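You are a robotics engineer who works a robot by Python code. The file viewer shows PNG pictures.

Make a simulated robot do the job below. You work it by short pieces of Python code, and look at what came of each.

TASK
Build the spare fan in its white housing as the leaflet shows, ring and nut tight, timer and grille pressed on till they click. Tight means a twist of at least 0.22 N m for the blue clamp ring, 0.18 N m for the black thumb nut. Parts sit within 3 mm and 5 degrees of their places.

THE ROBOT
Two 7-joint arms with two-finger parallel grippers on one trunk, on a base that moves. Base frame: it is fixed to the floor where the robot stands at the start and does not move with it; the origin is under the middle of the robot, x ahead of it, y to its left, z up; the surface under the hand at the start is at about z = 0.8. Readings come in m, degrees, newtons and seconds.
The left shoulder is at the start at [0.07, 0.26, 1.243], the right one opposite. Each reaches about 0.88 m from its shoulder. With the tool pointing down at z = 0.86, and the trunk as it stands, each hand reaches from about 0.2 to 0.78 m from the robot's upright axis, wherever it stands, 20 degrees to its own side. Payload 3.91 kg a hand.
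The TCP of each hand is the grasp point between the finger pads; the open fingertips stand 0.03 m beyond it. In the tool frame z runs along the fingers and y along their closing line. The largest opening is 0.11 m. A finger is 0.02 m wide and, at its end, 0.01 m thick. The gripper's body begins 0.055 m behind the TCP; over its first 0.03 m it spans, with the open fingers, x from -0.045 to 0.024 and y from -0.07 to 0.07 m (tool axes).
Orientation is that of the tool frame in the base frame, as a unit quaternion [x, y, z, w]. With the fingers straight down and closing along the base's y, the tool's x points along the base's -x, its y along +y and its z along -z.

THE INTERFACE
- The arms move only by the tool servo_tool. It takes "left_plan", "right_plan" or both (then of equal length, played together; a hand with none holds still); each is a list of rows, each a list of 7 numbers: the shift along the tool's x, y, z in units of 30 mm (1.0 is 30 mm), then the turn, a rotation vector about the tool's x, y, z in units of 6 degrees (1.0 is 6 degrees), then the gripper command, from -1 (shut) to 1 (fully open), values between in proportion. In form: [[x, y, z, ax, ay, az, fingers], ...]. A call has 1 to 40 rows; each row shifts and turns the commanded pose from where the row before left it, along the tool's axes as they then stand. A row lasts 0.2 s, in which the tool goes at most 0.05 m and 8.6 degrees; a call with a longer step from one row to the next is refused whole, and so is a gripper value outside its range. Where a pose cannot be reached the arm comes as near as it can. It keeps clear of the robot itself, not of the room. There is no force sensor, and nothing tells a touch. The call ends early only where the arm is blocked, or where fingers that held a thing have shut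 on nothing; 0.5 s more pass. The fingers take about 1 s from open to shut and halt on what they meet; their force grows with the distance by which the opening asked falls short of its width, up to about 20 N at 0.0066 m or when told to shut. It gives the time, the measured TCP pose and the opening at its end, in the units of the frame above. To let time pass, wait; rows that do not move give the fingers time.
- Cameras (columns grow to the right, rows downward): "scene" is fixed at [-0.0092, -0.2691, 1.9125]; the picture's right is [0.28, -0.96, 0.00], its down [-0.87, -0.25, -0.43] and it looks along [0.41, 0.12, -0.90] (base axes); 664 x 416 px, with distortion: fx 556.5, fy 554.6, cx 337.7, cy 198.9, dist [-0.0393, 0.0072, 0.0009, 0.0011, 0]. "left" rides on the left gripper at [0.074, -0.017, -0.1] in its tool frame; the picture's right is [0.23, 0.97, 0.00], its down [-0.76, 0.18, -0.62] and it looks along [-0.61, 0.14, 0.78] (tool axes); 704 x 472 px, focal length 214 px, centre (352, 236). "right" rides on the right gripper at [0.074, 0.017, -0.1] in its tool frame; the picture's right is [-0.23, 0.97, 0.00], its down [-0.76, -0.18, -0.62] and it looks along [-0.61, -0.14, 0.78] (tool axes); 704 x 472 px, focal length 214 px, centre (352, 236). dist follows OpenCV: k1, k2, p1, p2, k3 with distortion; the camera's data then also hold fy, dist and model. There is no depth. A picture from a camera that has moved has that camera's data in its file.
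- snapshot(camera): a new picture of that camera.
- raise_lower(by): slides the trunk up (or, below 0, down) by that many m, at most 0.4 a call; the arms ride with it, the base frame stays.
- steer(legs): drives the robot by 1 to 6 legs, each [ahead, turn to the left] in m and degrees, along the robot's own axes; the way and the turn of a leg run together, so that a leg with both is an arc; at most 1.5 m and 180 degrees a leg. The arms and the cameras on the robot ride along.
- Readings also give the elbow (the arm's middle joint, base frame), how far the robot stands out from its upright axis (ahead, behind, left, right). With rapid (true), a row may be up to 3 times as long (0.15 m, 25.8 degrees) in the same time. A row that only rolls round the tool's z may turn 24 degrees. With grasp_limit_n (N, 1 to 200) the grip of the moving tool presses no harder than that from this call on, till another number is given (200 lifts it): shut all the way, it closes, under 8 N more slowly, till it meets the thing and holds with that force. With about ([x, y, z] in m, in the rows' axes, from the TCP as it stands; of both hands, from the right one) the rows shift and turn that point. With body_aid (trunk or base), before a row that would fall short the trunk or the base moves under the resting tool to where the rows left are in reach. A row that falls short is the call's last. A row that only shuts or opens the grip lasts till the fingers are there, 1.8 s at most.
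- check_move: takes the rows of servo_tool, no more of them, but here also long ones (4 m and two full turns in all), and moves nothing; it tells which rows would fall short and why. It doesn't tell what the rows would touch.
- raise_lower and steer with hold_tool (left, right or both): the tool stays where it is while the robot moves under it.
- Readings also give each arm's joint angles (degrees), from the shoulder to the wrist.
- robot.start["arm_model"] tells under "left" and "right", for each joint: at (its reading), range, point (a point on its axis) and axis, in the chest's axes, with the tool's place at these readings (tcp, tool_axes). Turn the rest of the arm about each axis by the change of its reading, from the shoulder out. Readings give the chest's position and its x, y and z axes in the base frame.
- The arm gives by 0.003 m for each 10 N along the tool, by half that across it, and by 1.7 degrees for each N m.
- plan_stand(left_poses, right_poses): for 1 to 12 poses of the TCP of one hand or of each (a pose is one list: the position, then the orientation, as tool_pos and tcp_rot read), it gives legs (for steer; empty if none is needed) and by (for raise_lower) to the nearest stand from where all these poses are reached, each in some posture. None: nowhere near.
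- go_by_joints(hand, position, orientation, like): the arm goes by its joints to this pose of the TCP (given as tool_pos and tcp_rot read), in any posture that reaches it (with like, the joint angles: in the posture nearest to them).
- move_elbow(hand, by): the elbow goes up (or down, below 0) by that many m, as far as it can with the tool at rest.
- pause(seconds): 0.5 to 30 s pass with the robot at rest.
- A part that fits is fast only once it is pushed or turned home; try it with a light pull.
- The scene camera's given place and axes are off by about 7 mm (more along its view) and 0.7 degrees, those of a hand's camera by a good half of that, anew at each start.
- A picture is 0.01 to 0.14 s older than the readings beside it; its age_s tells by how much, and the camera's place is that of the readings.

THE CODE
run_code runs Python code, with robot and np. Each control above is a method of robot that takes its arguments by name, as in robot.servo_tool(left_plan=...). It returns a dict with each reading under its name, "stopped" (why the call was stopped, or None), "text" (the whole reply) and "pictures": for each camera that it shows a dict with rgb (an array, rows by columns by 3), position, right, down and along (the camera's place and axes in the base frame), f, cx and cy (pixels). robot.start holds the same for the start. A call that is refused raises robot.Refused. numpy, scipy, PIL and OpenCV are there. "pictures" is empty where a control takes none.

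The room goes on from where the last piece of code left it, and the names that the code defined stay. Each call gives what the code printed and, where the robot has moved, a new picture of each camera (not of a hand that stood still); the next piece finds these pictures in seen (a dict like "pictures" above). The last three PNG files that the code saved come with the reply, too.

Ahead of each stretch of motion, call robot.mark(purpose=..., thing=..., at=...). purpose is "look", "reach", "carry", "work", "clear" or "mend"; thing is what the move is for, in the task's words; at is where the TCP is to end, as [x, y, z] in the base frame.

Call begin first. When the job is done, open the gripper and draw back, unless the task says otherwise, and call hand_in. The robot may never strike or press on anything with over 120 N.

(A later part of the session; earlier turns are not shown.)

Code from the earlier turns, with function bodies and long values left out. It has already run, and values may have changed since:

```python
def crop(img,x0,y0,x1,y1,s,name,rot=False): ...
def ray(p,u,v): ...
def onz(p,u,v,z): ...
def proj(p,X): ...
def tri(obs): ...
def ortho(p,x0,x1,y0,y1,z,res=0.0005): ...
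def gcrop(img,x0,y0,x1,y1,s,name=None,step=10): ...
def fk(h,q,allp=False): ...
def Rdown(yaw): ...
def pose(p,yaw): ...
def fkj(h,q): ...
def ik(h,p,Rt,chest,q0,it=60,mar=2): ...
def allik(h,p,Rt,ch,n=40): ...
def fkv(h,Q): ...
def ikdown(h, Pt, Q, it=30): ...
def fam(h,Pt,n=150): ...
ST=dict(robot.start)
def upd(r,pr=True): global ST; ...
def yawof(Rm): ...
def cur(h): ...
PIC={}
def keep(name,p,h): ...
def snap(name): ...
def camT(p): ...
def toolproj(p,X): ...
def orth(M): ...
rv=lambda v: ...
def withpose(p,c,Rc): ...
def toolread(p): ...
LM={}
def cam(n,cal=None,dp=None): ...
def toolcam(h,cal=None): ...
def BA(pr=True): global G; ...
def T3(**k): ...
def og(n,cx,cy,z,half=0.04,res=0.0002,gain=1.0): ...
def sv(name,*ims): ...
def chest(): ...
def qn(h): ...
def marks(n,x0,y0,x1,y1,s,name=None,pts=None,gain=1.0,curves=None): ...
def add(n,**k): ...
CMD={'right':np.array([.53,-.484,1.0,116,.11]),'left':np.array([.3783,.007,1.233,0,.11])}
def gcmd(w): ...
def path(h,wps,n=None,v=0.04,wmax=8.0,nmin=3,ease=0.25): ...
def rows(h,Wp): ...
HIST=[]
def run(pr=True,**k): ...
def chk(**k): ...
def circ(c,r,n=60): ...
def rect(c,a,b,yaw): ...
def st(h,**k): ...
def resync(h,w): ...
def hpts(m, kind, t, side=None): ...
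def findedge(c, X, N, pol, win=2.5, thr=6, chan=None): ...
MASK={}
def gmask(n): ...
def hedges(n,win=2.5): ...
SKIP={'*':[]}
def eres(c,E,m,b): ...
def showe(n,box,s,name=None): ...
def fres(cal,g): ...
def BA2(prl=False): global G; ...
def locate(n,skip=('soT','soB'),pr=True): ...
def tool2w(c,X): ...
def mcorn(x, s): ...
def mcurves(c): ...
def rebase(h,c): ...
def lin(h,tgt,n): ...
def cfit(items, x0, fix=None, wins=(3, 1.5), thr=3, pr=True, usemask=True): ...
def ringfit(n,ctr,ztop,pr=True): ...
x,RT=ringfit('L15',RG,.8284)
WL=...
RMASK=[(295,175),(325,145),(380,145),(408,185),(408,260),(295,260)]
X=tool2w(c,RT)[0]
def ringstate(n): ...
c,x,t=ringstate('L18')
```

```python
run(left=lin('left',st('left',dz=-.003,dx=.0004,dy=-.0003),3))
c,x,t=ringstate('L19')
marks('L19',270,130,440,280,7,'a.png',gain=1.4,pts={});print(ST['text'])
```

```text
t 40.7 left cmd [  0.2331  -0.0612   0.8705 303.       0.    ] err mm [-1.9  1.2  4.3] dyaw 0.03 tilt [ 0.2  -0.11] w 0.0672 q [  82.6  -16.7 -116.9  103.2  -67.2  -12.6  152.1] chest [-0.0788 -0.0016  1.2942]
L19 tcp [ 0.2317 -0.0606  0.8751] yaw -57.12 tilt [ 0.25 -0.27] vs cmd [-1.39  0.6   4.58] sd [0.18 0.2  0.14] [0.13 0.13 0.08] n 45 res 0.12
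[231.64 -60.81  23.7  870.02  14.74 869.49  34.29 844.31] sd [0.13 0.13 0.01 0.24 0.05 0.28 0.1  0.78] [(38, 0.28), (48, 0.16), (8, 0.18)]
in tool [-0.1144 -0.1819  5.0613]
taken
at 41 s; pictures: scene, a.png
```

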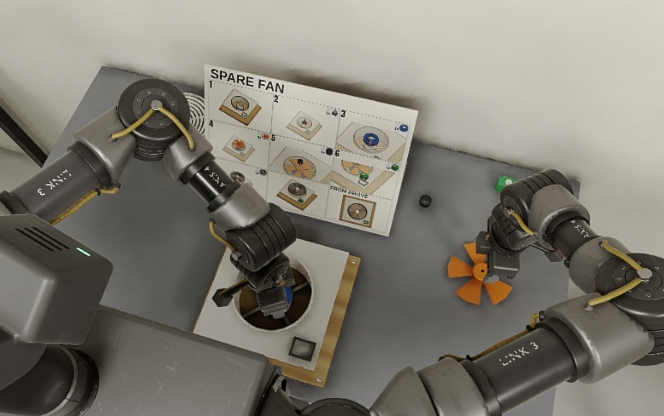

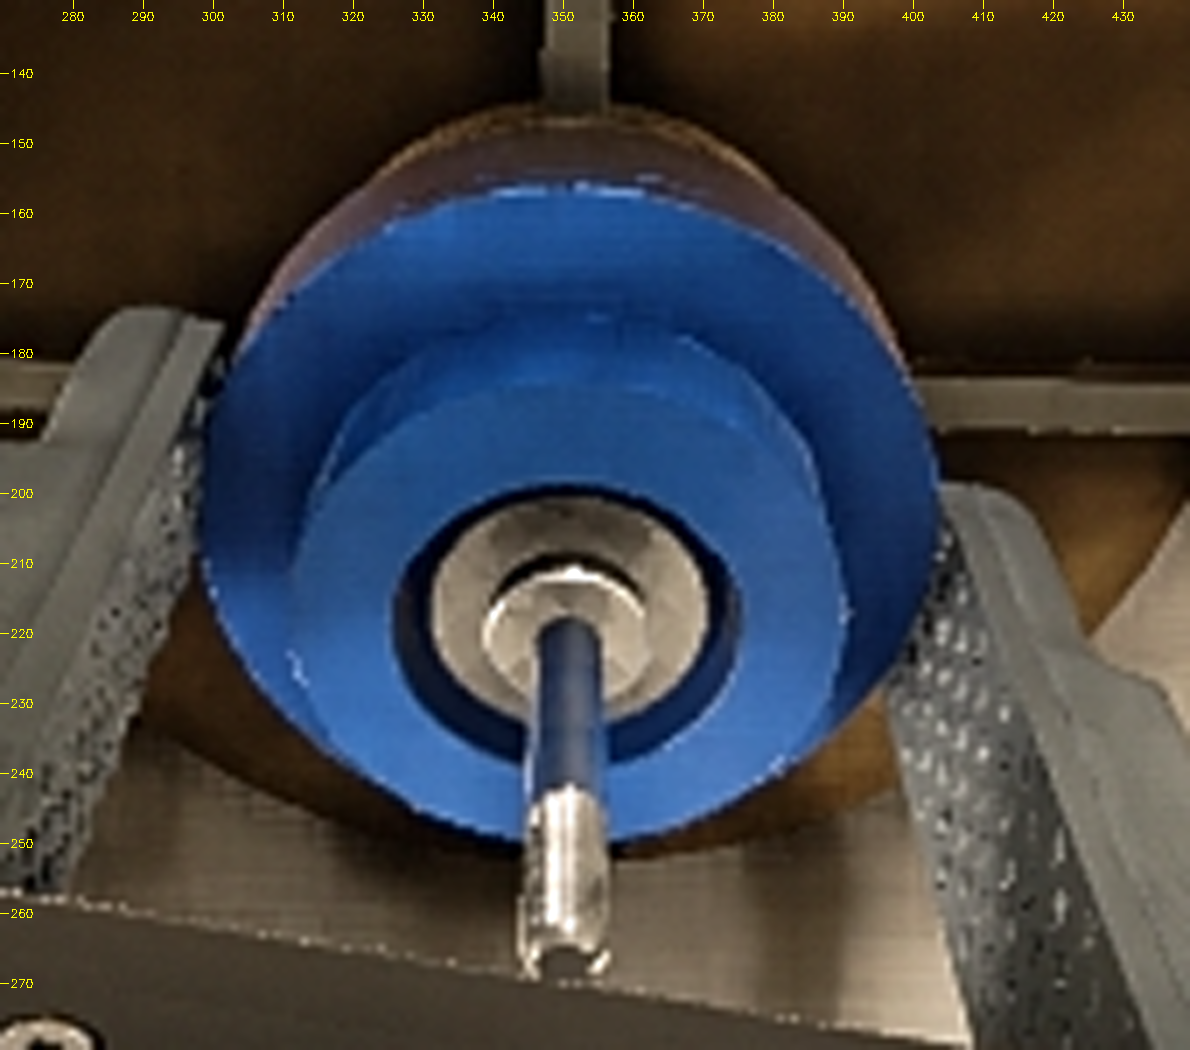

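```python
def turn(h,ang,step=16,w=None):
    n=int(np.ceil(abs(ang)/step))+1;v=np.ones(n);v[0]=v[-1]=.5;W=np.tile(CMD[h],(n,1));W[:,3]+=np.cumsum(v)/v.sum()*ang
    if w is not None: W[:,4]=w
    return W
robot.mark(purpose='work',thing='blue clamp ring',at=[0.2322,-0.0612,0.868])
run(left=turn('left',-120))
c,x,t=ringstate('L20')
marks('L20',270,130,440,280,7,'a.png',gain=1.4,pts={});
```

```text
t 43.1 left cmd [  0.2331  -0.0612   0.8705 183.       0.    ] err mm [-1.   0.6  2.7] dyaw 0.09 tilt [ 0.   -0.11] w 0.0672 q [  82.8  -16.9 -117.2  102.9  -66.8  -12.2   32.1] chest [-0.0794  0.0004  1.2937]
L20 tcp [ 0.2327 -0.0612  0.8738] yaw -176.76 tilt [ 0.08 -0.21] vs cmd [-0.42  0.04  3.26] sd [0.11 0.15 0.05] [0.07 0.06 0.07] n 52 res 0.09
[232.68 -61.15  23.7  868.78  14.7  868.53  34.29 842.68] sd [0.12 0.04 0.01 0.19 0.04 0.2  0.1  0.62] [(51, 0.15), (48, 0.12), (10, 0.19)]
in tool [-0.0029 -0.0361  4.9822]
at 43 s; pictures: scene, left, a.png
```

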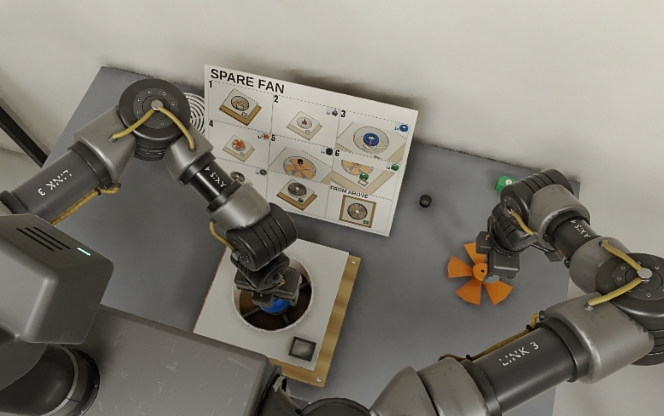

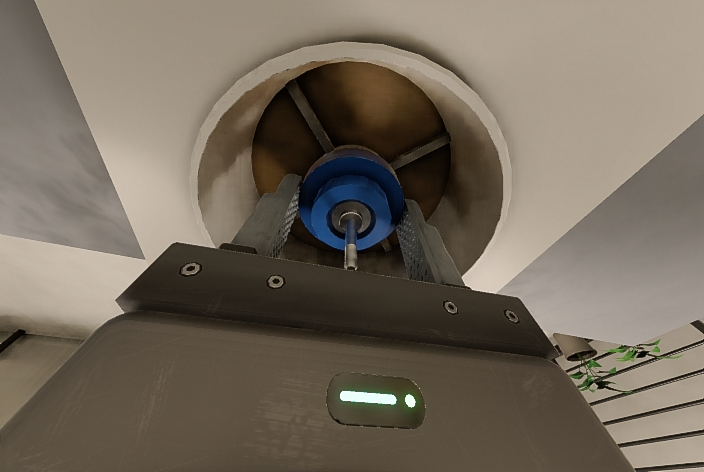

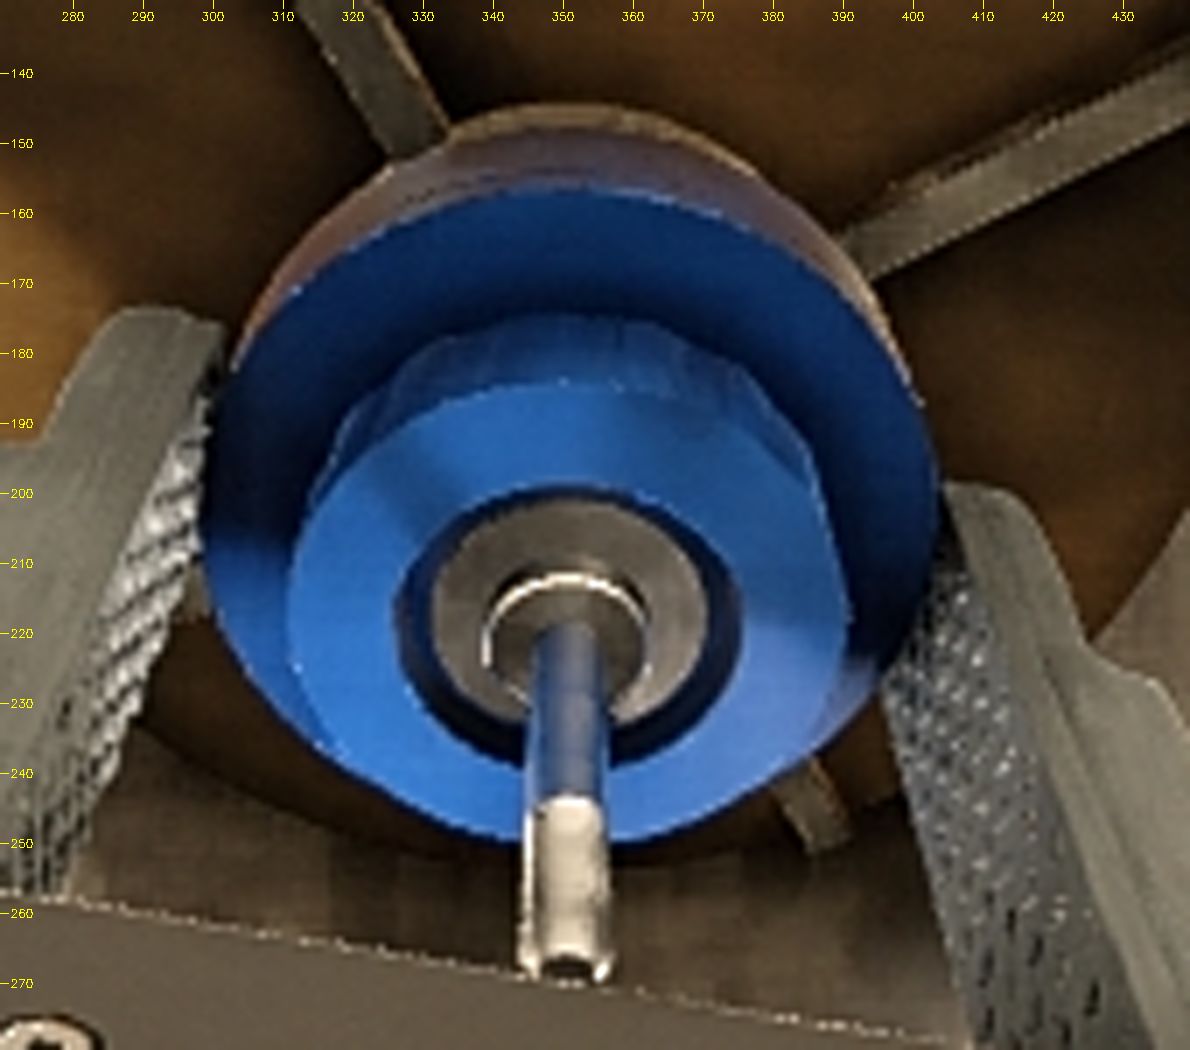

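```python
run(left=turn('left',-192),grasp_limit_n=12)
c,x,t=ringstate('L21')
marks('L21',270,130,440,280,7,'a.png',gain=1.4,pts={});
```

```text
t 46.1 left cmd [ 0.2331 -0.0612  0.8705 -9.      0.    ] err mm [-1.1 -1.7  1.1] dyaw 0.28 tilt [-0.11  0.12] w 0.0676 q [  84.5  -18.1 -119.8  102.8  -63.7  -10.9 -159.1] chest [-0.0797  0.0004  1.2942]
L21 tcp [ 0.2319 -0.0611  0.8718] yaw -8.34 tilt [-0.22  0.14] vs cmd [-1.15  0.11  1.33] sd [0.15 0.15 0.05] [0.08 0.09 0.1 ] n 46 res 0.10
[231.69 -61.12  23.7  867.2   14.85 866.65  34.3  842.24] sd [0.11 0.03 0.01 0.19 0.05 0.22 0.1  0.63] [(57, 0.18), (44, 0.21), (6, 0.18)]
in tool [ 0.2355 -0.079   4.6345]
at 46 s; pictures: scene, left, a.png
```

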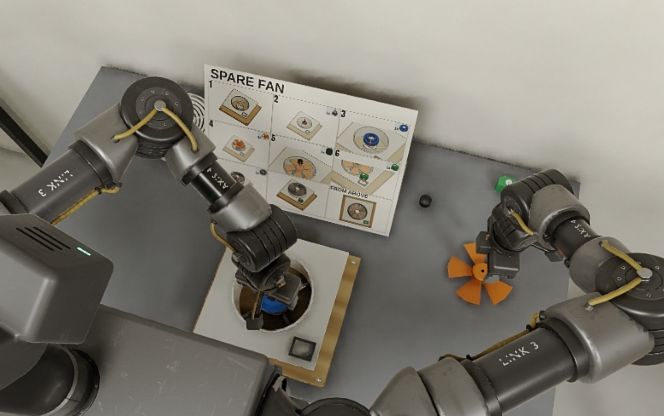

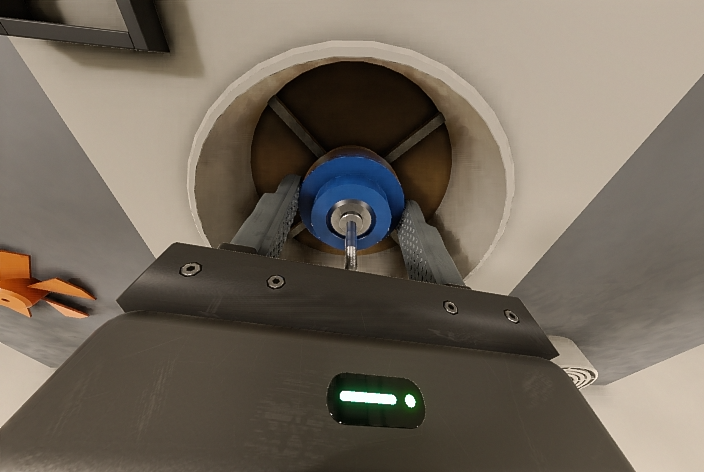

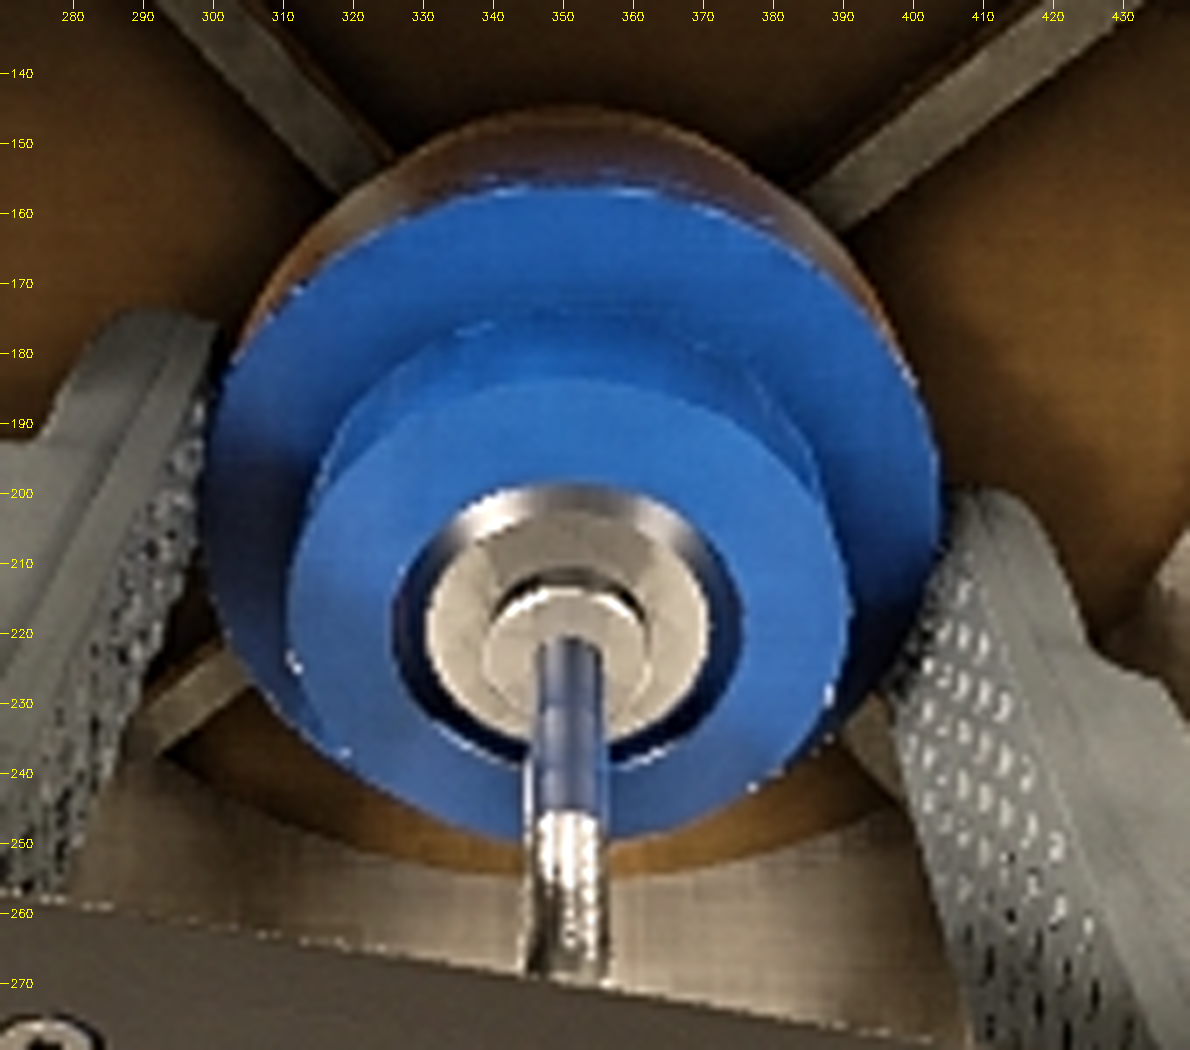

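```python
def regrip(h,wopen,back,dz=0,step=22,dx=0,dy=0):
    sav=CMD[h].copy();a=st(h,w=wopen);CMD[h]=a;W=turn(h,back,step);b=W[-1].copy();b[:3]+=[dx,dy,dz];c_=b.copy();c_[4]=0;CMD[h]=sav
    return np.vstack([a,W]+([b] if (dz or dx or dy) else [])+[c_])
run(left=regrip('left',.078,312))
c,x,t=ringstate('L22')
a=st('left',dz=-.002,dyaw=-6,dx=-.0003);sav=CMD['left'].copy();CMD['left']=a;W=turn('left',-84);CMD['left']=sav
run(left=np.vstack([a,W]))
c,x,t=ringstate('L23')
sv('a.png',marks('L22',290,140,415,270,6,gain=1.5,pts={}),marks('L23',290,140,415,270,6,gain=1.5,pts={}))
```

```text
t 51.1 left cmd [  0.2331  -0.0612   0.8705 303.       0.    ] err mm [0.4 0.  0.5] dyaw -0.13 tilt [-0.01 -0.26] w 0.0677 q [  77.7  -14.8 -112.   101.7  -73.6  -15.6  149.4] chest [-0.0786 -0.0007  1.2938]
L22 tcp [ 0.2328 -0.0619  0.8709] yaw -57.15 tilt [ 0.08 -0.38] vs cmd [-0.3  -0.66  0.39] sd [0.17 0.17 0.11] [0.11 0.13 0.09] n 48 res 0.13
[231.91 -60.87  23.7  867.35  14.78 866.8   34.3  842.14] sd [0.1  0.12 0.01 0.2  0.05 0.24 0.1  0.79] [(40, 0.16), (48, 0.19), (3, 0.15)]
in tool [ 1.3404 -0.2006  3.5276]
t 53.1 left cmd [  0.2328  -0.0612   0.8685 213.       0.    ] err mm [-0.6 -0.9  0.1] dyaw -0.01 tilt [-0.25  0.04] w 0.0677 q [  82.1  -17.  -117.6  102.2  -66.6  -12.3   61.4] chest [-0.0796  0.0006  1.2935]
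L23 tcp [ 0.2316 -0.0618  0.8696] yaw -146.59 tilt [-0.33  0.12] vs cmd [-1.24 -0.56  1.07] sd [0.11 0.15 0.09] [0.09 0.09 0.06] n 49 res 0.09
[232.53 -60.88  23.7  866.23  14.83 865.96  34.29 841.27] sd [0.08 0.07 0.01 0.17 0.04 0.17 0.1  0.6 ] [(55, 0.09), (49, 0.04), (9, 0.33)]
in tool [ 1.3073 -0.1757  3.3363]
at 53 s; pictures: scene, left, a.png
```

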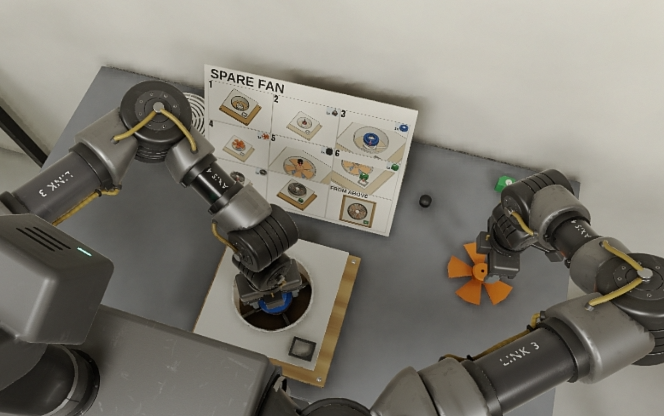

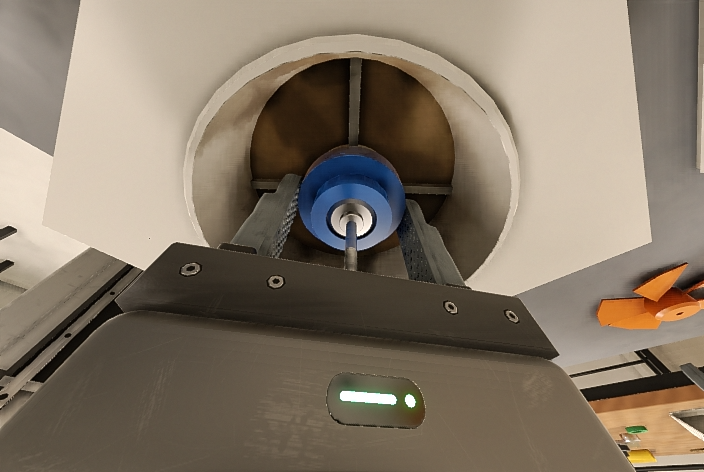

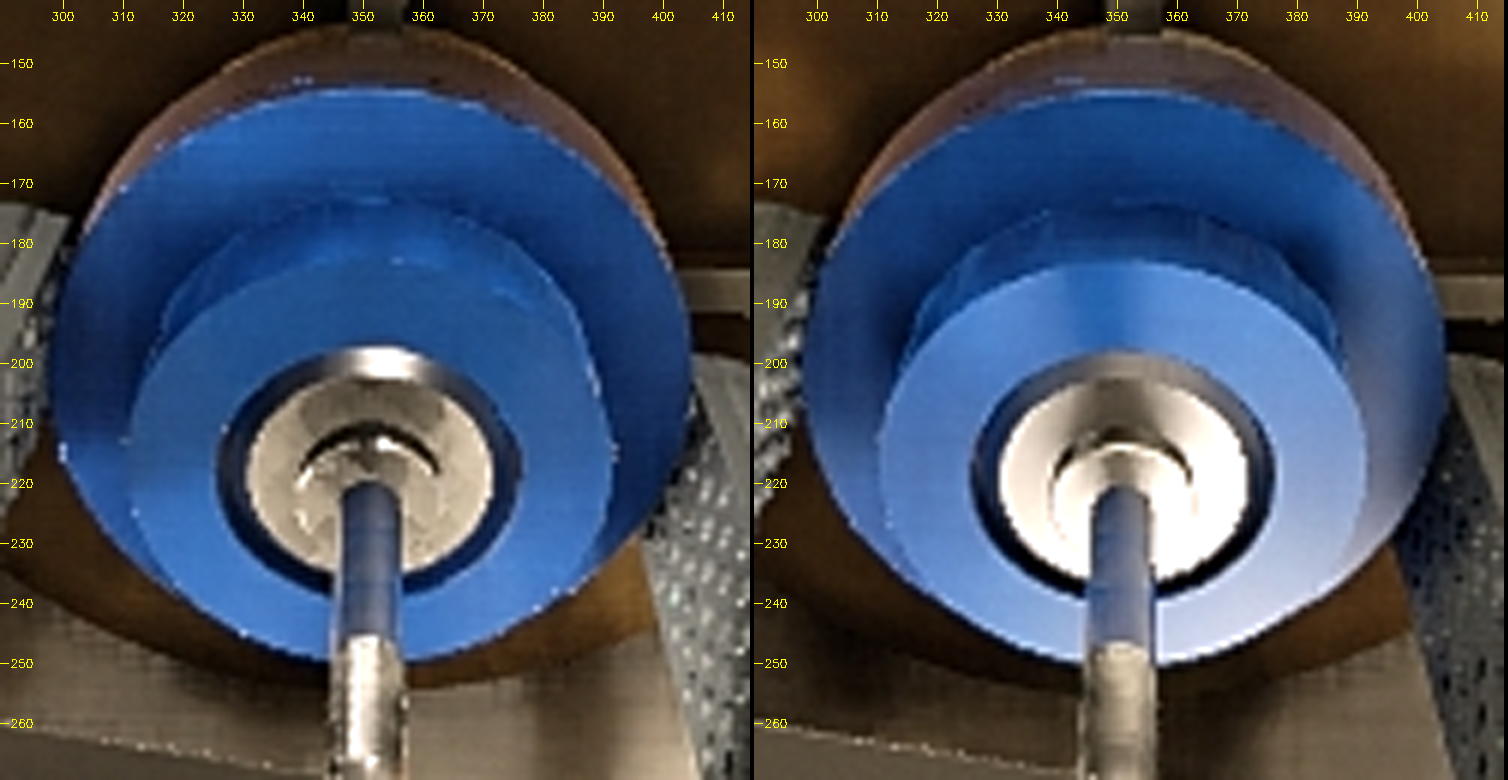

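```python
def screw(h,ang,dz,step=16):
    a=st(h,dz=dz,dyaw=np.sign(ang)*7);sav=CMD[h].copy();CMD[h]=a;W=turn(h,ang-np.sign(ang)*7,step);CMD[h]=sav
    return np.vstack([a,W])
run(left=screw('left',-110,-.001))
c,x,t=ringstate('L24')
lag=(yawof(c['tR'])-CMD['left'][3]+180)%360-180;print('lag',lag)
if lag<0.75:
    run(left=screw('left',-110,-.001))
    c,x,t=ringstate('L25');print('lag',(yawof(c['tR'])-CMD['left'][3]+180)%360-180)
sv('a.png',*[marks(n,290,140,415,270,6,gain=1.5,pts={}) for n in('L24','L25') if n in PIC])
```

```text
t 55.5 left cmd [  0.2328  -0.0612   0.8675 103.       0.    ] err mm [-1.2  2.7  0.1] dyaw -0.02 tilt [0.16 0.02] w 0.0677 q [  81.9  -16.9 -117.6  102.3  -66.8  -12.8  -48.6] chest [-0.0796  0.0009  1.293 ]
L24 tcp [ 0.232  -0.0604  0.8684] yaw 103.00 tilt [ 0.12 -0.14] vs cmd [-0.84  0.75  0.88] sd [0.14 0.13 0.06] [0.11 0.08 0.1 ] n 52 res 0.16
[232.27 -61.51  23.7  865.35  14.93 864.67  34.3  840.04] sd [0.05 0.1  0.01 0.18 0.04 0.19 0.1  0.64] [(54, 0.12), (48, 0.14), (5, 0.16)]
in tool [ 1.0961 -0.0581  3.0386]
lag 0.0021905209584929253
t 57.7 left cmd [ 0.2328 -0.0612  0.8665 -7.      0.    ] err mm [ 0.4 -0.3  0.4] dyaw -0.11 tilt [-0.22  0.13] w 0.0677 q [  84.7  -18.4 -120.9  102.5  -62.3  -10.9 -157.5] chest [-0.0787  0.0008  1.2931]
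L25 tcp [ 0.2328 -0.0612  0.8674] yaw -6.89 tilt [-0.18  0.1 ] vs cmd [-0.   -0.02  0.87] sd [0.13 0.13 0.04] [0.07 0.06 0.08] n 51 res 0.09
[231.63 -61.25  23.7  864.79  14.93 864.35  34.3  834.04] sd [ 0.11  0.03  0.01  0.19  0.04  0.19  0.1  10.  ] [(56, 0.23), (49, 0.13)]
in tool [ 1.1457 -0.1789  2.5863]
lag 0.11294923999301432
at 58 s; pictures: scene, left, a.png
```

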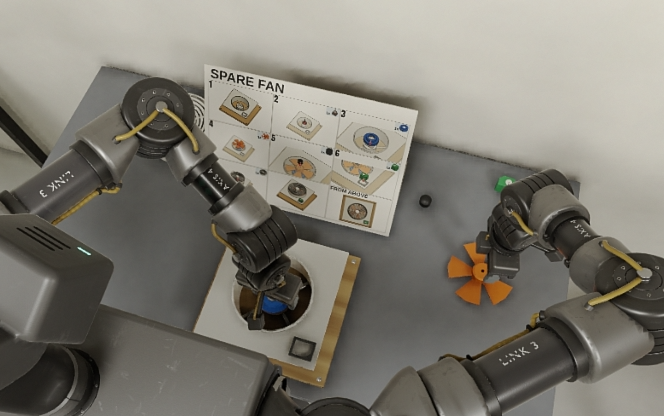

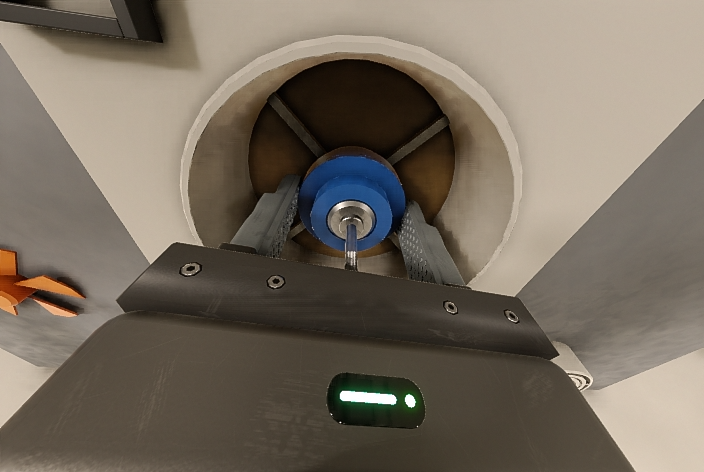

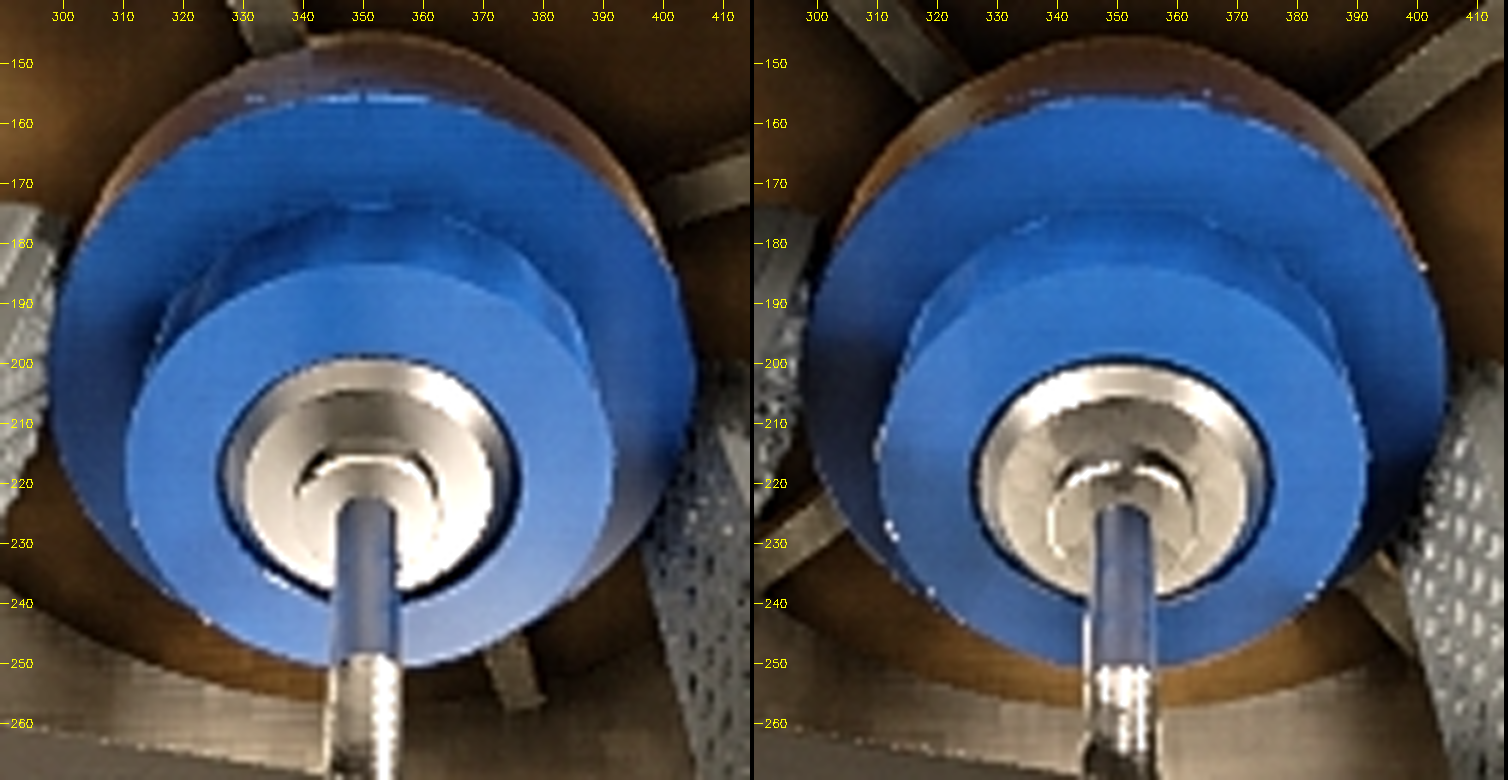

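```python
W1=regrip('left',.078,310);sav=CMD['left'].copy();CMD['left']=W1[-1].copy();W2=screw('left',-100,-.001);CMD['left']=sav
run(left=np.vstack([W1,W2]))
def lagof(c,h): return (yawof(c['tR'])-CMD[h][3]+180)%360-180
c,x,t=ringstate('L26');print('lag',lagof(c,'left'))
sv('a.png',*[marks(n,290,140,415,270,6,gain=1.5,pts={}) for n in('L23','L26') if n in PIC])
```

```text
t 65.0 left cmd [  0.2328  -0.0612   0.8655 203.       0.    ] err mm [-1.3  0.5 -0.1] dyaw -0.04 tilt [-0.18 -0.27] w 0.0672 q [  81.2  -16.6 -117.4  102.   -66.9  -13.2   50.9] chest [-0.0786 -0.0003  1.2946]
L26 tcp [ 0.2316 -0.0614  0.8661] yaw -156.60 tilt [-0.19 -0.3 ] vs cmd [-1.19 -0.22  0.61] sd [0.06 0.12 0.07] [0.06 0.06 0.04] n 58 res 0.11
[232.58 -60.88  23.7  863.7   14.96 863.72  34.3  838.67] sd [0.09 0.06 0.01 0.17 0.04 0.17 0.1  0.63] [(54, 0.12), (49, 0.09), (5, 0.23)]
in tool [ 1.1212 -0.1115  2.4064]
lag 0.40203580822628737
at 65 s; pictures: scene, left, a.png
```

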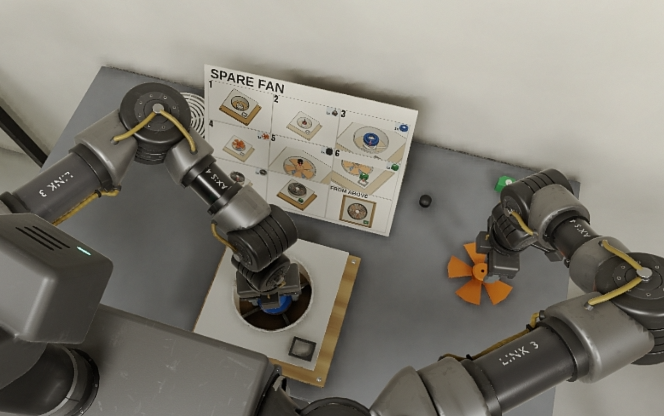

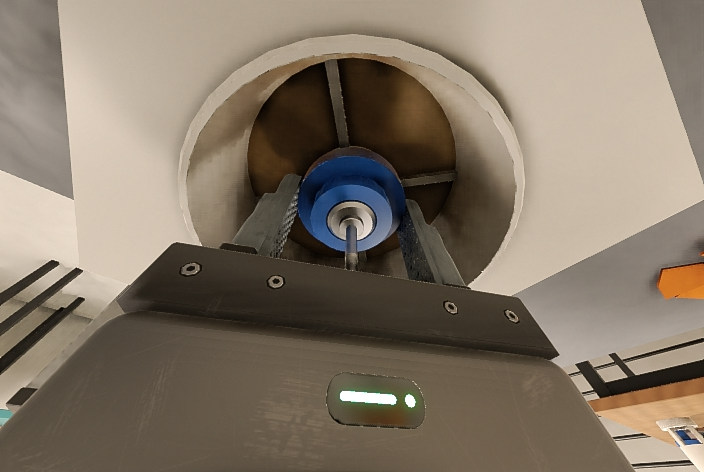

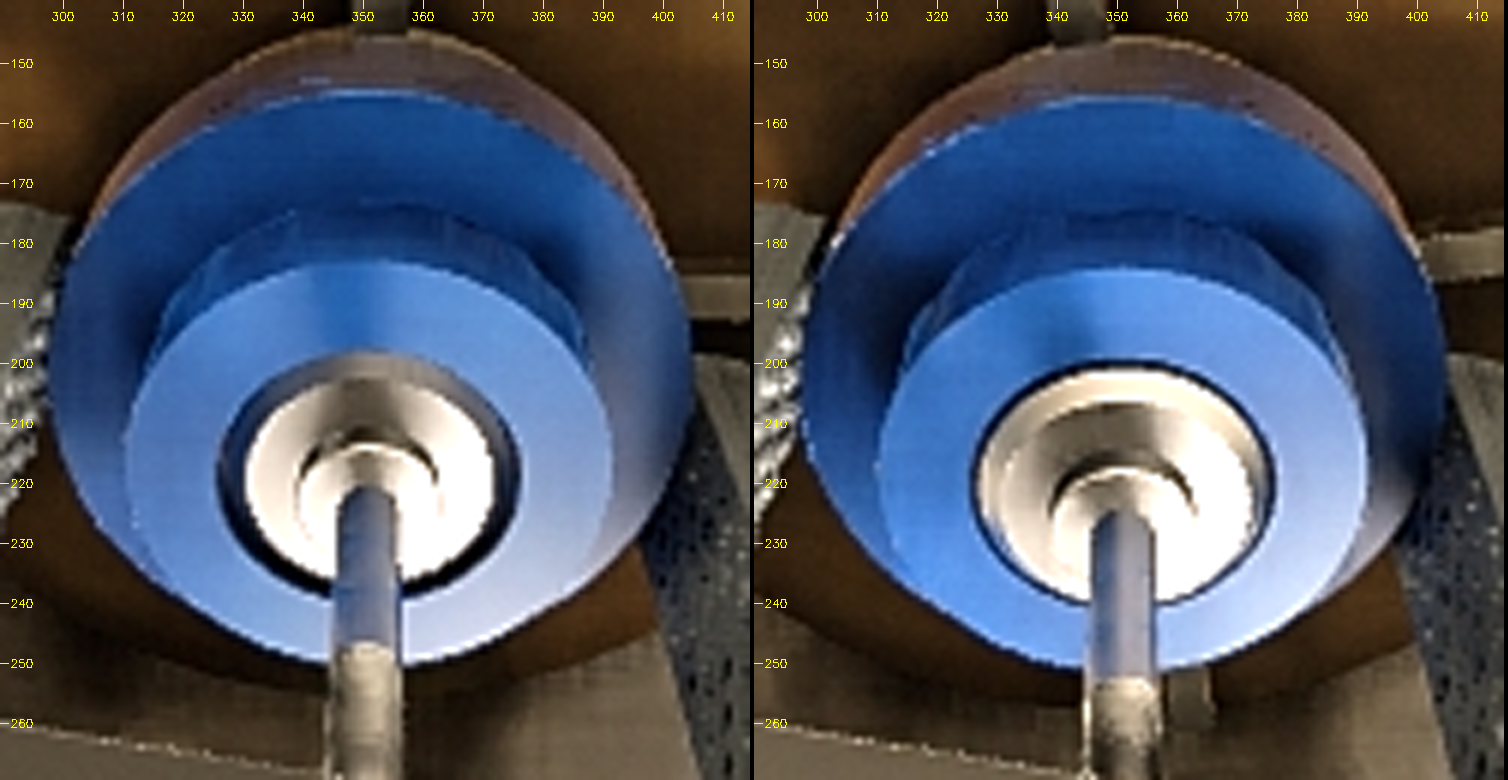

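```python
run(left=screw('left',-100,-.0008))
c,x,t=ringstate('L27');lag=lagof(c,'left');print('lag',lag)
if lag<0.5 and x[3]<.8633:
    run(left=screw('left',-110,-.0008))
    c,x,t=ringstate('L28');print('lag',lagof(c,'left'))
sv('a.png',*[marks(n,290,140,415,270,6,gain=1.5,pts={}) for n in('L27','L28') if n in PIC])
```

```text
t 67.0 left cmd [  0.2328  -0.0612   0.8647 103.       0.    ] err mm [-0.4 -0.4  1.1] dyaw 1.06 tilt [0.07 0.09] w 0.0679 q [  81.7  -17.2 -118.   101.7  -66.4  -12.8  -47.9] chest [-0.0783 -0.0012  1.2937]
L27 tcp [ 0.2324 -0.0624  0.8649] yaw 104.13 tilt [ 0.06 -0.12] vs cmd [-0.43 -1.23  0.17] sd [0.12 0.06 0.05] [0.07 0.06 0.06] n 50 res 0.09
[232.92 -62.57  23.7  861.13  14.73 865.34  34.3  831.55] sd [ 0.11  0.24  0.01  0.58  0.06  0.37  0.1  10.  ] [(27, 0.33), (48, 0.09)]
in tool [ 0.2672 -0.5006  3.7474]
lag 1.125073328191604
at 67 s; pictures: scene, left, a.png
```

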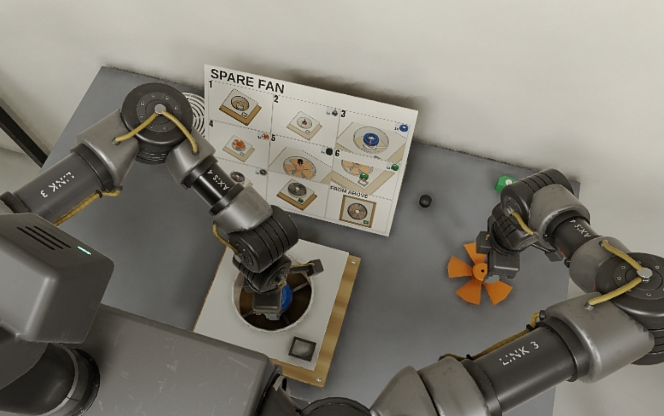

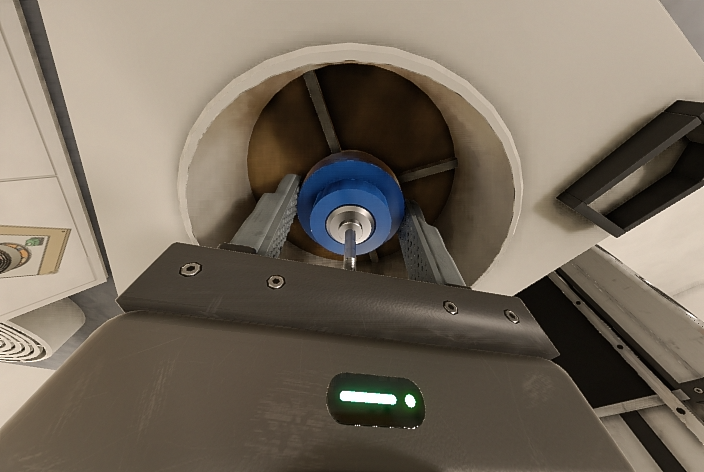

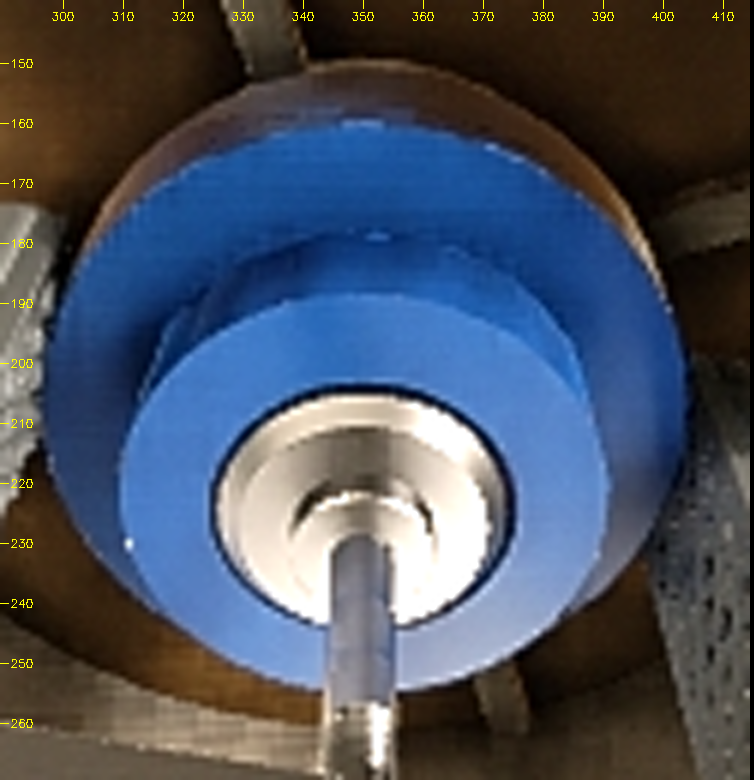

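```python
print('q7 free/tight at same yaw',[ (h[4][6]) for h in HIST if abs(h[1][3]-103)<.1])
add('R14',imphole=(355.5,180.5),b2=(384.8,228.6),b3=(336.3,227.7),b5=(280.8,141.3),b6=(327.3,87.6),b7=(368.7,83.7),b8=(422.4,123.2))
c=cam('R9');p=PIC['R9']['rgb']
marks('R9',0,65,150,215,7,'a.png',pts={})
marks('R5',228,205,300,290,12,'b.png',pts={});
```

```text
q7 free/tight at same yaw [np.float64(-48.6), np.float64(-47.9)]
at 67 s; pictures: a.png, b.png
```

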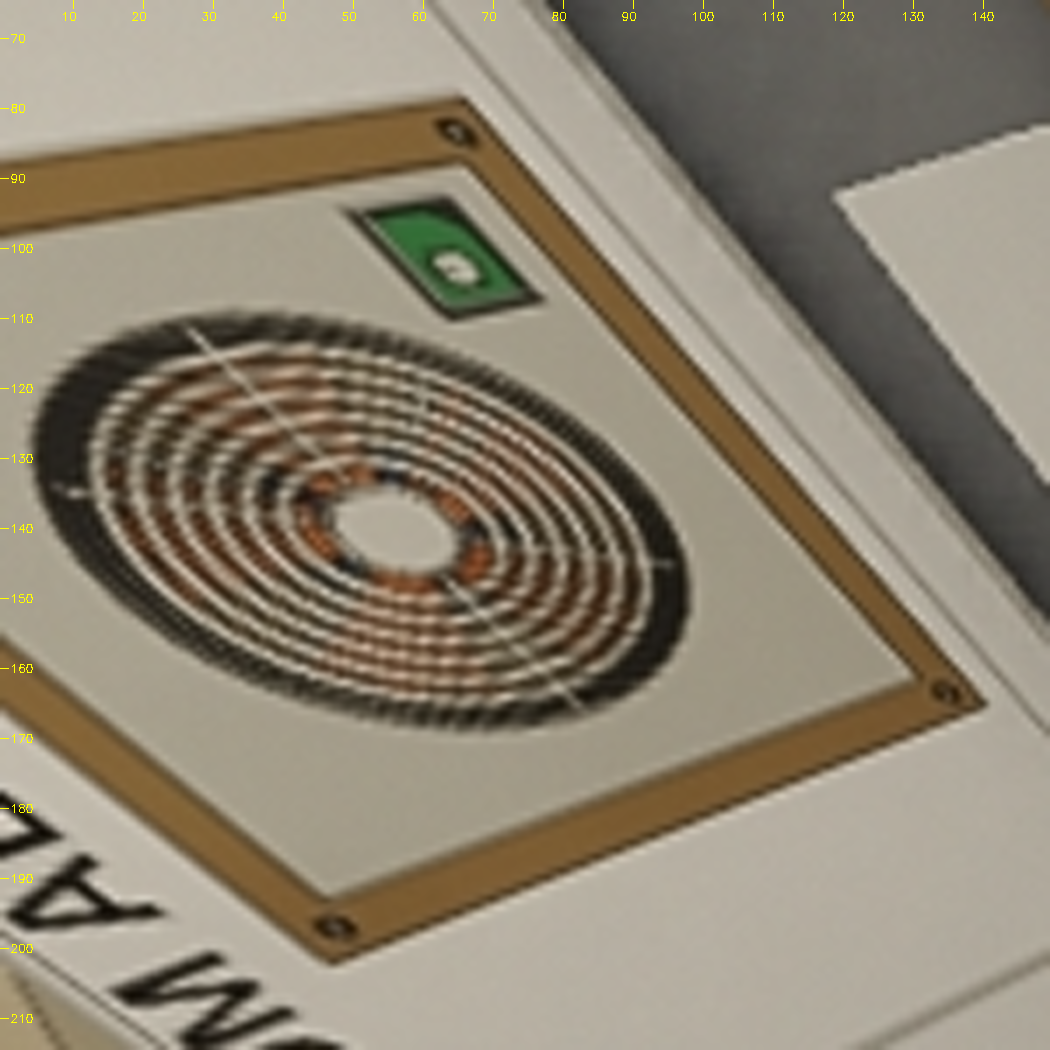

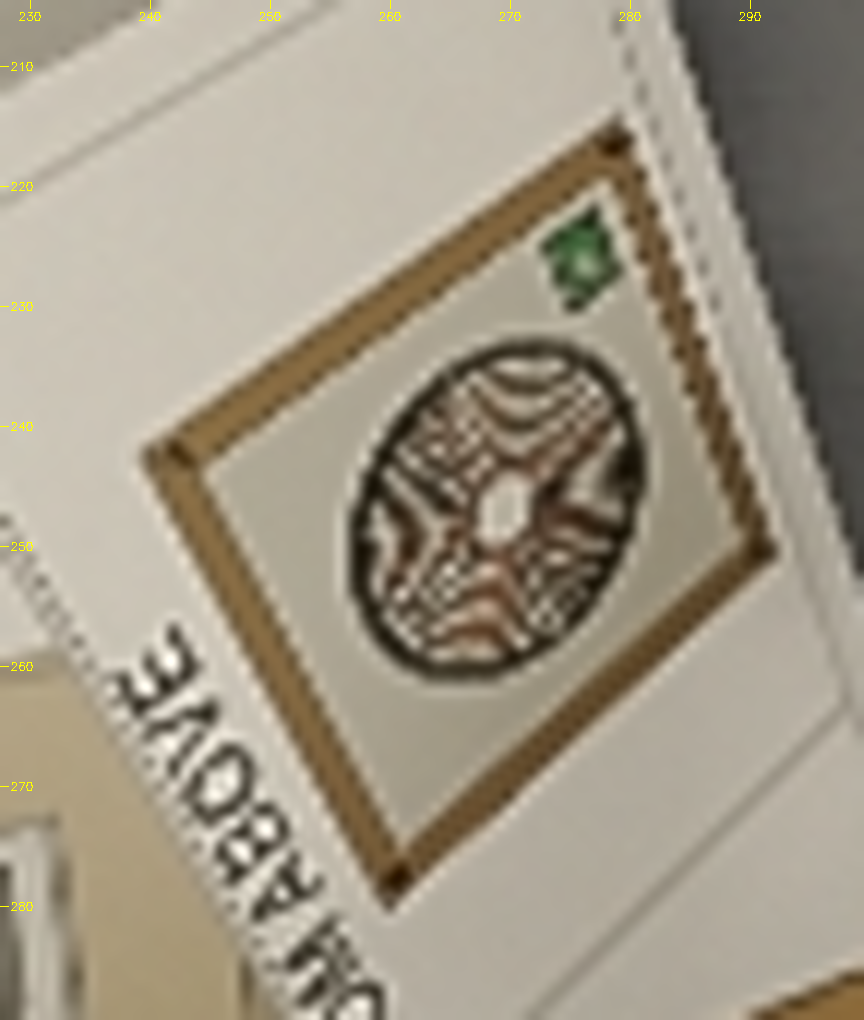

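```python
USE=['S5','L0','L1','L5','R1','R5','R9','L16','L20','L23','L24','L25','R12']
for n in('S5','L5','R9'): hedges(n,2)
SKIP['L16']=['pk','hub'];hedges('L16',2.5)
BA2()
OR=[1,0,-.5]
x=cfit([('R14',0,1,'all',OR),('R2',0,1,'all',OR),('R0',0,1,'all',OR),('L1',0,1,'all',OR),('R14',1,-1,'near',[.3,.7,0]),('R3',1,-1,'near',[.3,.7,0]),('L1',1,-1,'near',[.3,.7,0])],[*LM['imphole'][:2],.0034,.824,.0195,.822],wins=(2,1.2))
IM=x
def hubcv(x): return [circ([x[0],x[1],x[3]],x[2]),circ([x[0],x[1],x[5]],x[4]),circ([x[0],x[1],.8125],x[4])]
sv('a.png',marks('R3',450,220,530,275,9,curves=hubcv(x),pts={}),marks('L1',85,35,145,90,10,curves=hubcv(x),pts={}))
```

```text
cost 129.2940189242771 1243
scene [-7.0236  5.6136  3.0842] [ 0.1052 -0.0383  0.0373] sd [2.3 1.8 1.5] [0.13 0.09 0.05] bias 0.14
left [-2.6842  1.3224 -0.4646] [-0.0773 -0.0844 -0.2022] sd [0.2 0.1 0.7] [0.05 0.05 0.04] bias 0.21
right [ 2.6887 -3.4814  0.5098] [0.3825 0.152  0.1949] sd [0.3 0.2 0.8] [0.07 0.06 0.04] bias 0.20
G [ 0.0098  0.03    0.0009  0.0236 -0.0639  0.0253  0.0462] fres 1.072359768234037
cx=231.83(0.25) cy=-61.13(0.25) yaw=-0.33(0.86) a=117.78(0.15) zp=877.31(0.79) tp=5.38(0.46) ri=74.85(0.13) zc=885.39(0.89) zb=818.11(0.83) rb=74.88(0.12) rh=29.44(0.15) zh=845.28(0.83) pa=16.37(0.12) pb=20.29(0.14) sx=-87.95(0.16) sy=-87.86(0.19) sa=17.31(0.15) sb=21.20(0.16) zs=887.46(0.82)
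L0 [-0.1  0.3 -0.1] [-0.03 -0.02 -0.07]; L1 [-0.5 -0.1  0.7] [-0.11  0.03 -0.06]; L16 [0.5 0.2 0.4] [-0.01  0.01  0.03]; L20 [ 0.2 -0.2  0.3] [-0.08 -0.06  0.03]; L23 [0.1 0.8 0.4] [0.02 0.07 0.27]; L24 [ 0.2 -1.2  0.6] [-0.06 -0.02 -0.  ]; L25 [-0.1  0.6  0.1] [ 0.02 -0.04  0.1 ]; L5 [0.  0.3 0.1] [-0.05 -0.06 -0.15]; R0 [ 0.1  0.1 -0.3] [-0.    0.01 -0.  ]; R1 [-0.2  0.5 -0.3] [ 0.03 -0.01  0.02]; R12 [ 0.3 -0.1 -0.3] [0.01 0.02 0.  ]; R14 [ 0.6  0.1 -0.3] [ 0.01 -0.01  0.01]; R2 [-0.6 -0.3 -0.7] [-0.07 -0.01 -0.01]; R3 [-0.9 -0.5 -0.7] [ 0.05  0.03 -0.05]; R5 [-0.3  0.1  0.6] [0.02 0.04 0.07]; R9 [ 0.8 -0.6 -0.5] [-0.05 -0.03  0.01]; {'S5': 0.1, 'L0': 0.05, 'L1': 0.06, 'L5': 0.07, 'R1': 0.06, 'R5': 0.17, 'R9': 0.07, 'L16': 0.07, 'L20': 0.09, 'L23': 0.12, 'L24': 0.13, 'L25': 0.1, 'R12': 0.11}
[ 406.53 -448.94    2.96  823.74   20.06  820.79] sd [0.04 0.04 0.03 0.09 0.09 0.16] [(72, 0.09), (24, 0.21), (72, 0.06), (72, 0.07), (27, 0.08), (14, 0.09), (32, 0.1)]
at 67 s; pictures: a.png
```

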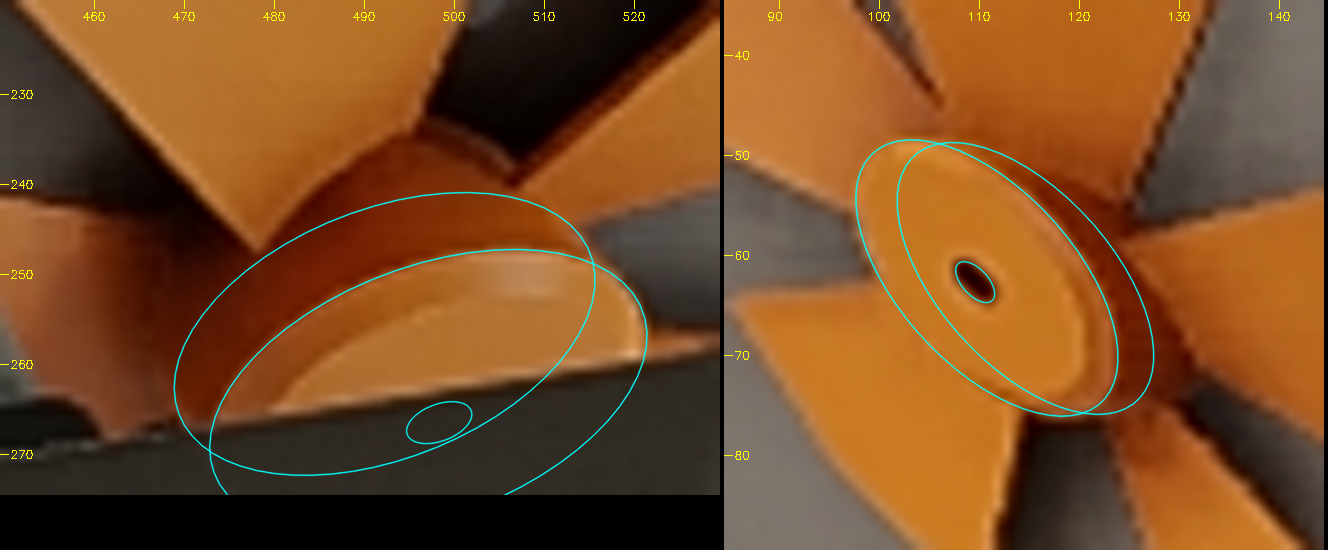

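```python
rebase('right',cam('R14'));print(CMD)
a=st('left',w=.078,dyaw=1);sav=CMD['left'].copy();CMD['left']=a
WL=path('left',[[.233,-.060,.945,108,.078],[.27,.01,.985,124,.075],[.34,.14,.995,150,.07]],v=0.032);CMD['left']=sav;WL=np.vstack([a,WL])
WR=path('right',[[.4065,-.4489,.843,100,.052]],n=len(WL))
r=chk(left=WL,right=WR)
if 'every row' in r['text']:
    robot.mark(purpose='clear',thing='blue clamp ring',at=[.34,.14,.995])
    run(left=WL,right=WR,grasp_limit_n=200);snap('L30');snap('R30');snap('S30')
    def impfit(n,X,pr=True):
        x=cfit([(n,0,1,'all',OR),(n,1,-1,'near',[.3,.7,0])],[X[0],X[1],.003,X[2],.0201,X[2]-.003],fix={4:1e-5},wins=(3,1.2),pr=pr)
        c=cam(n);t=c['tR'].T@(np.array([x[0],x[1],x[3]])-c['tp']);print('in tool',t*1e3);return x,t
    x,t=impfit('R30',[IM[0],IM[1],IM[3]])
    marks('R30',270,130,440,280,7,'a.png',curves=hubcv(x),pts={})
```

```text
{'right': array([ 0.4066, -0.4489,  0.9007, 99.5958,  0.06  ]), 'left': array([  0.2328,  -0.0612,   0.8647, 103.    ,   0.    ])}
every row is in reach
t 70.5 left cmd [  0.34    0.14    0.995 150.      0.07 ] err mm [-1.5  0.8  0.9] dyaw -0.02 tilt [-0.14 -0.08] w 0.0709 q [ 101.2   19.1 -113.7  122.6  -67.5   -1.4  -19.1] chest [-0.0783 -0.0014  1.2933]
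t 70.5 right cmd [  0.4065  -0.4489   0.843  100.       0.052 ] err mm [-0.1 -0.7  1.1] dyaw 0.14 tilt [ 0. -0.] w 0.0529 q [  84.9   51.5 -123.3   87.9  -52.7   -1.9   26.6] chest [-0.0783 -0.0014  1.2933]
[ 406.69 -449.28    3.11  823.92   20.1   821.62] sd [0.04 0.7  0.04 1.07 0.01 1.54] [(72, 0.08), (25, 0.07)]
in tool [ 0.1065  0.3661 20.185 ]
at 71 s; pictures: scene, right, left, a.png
```

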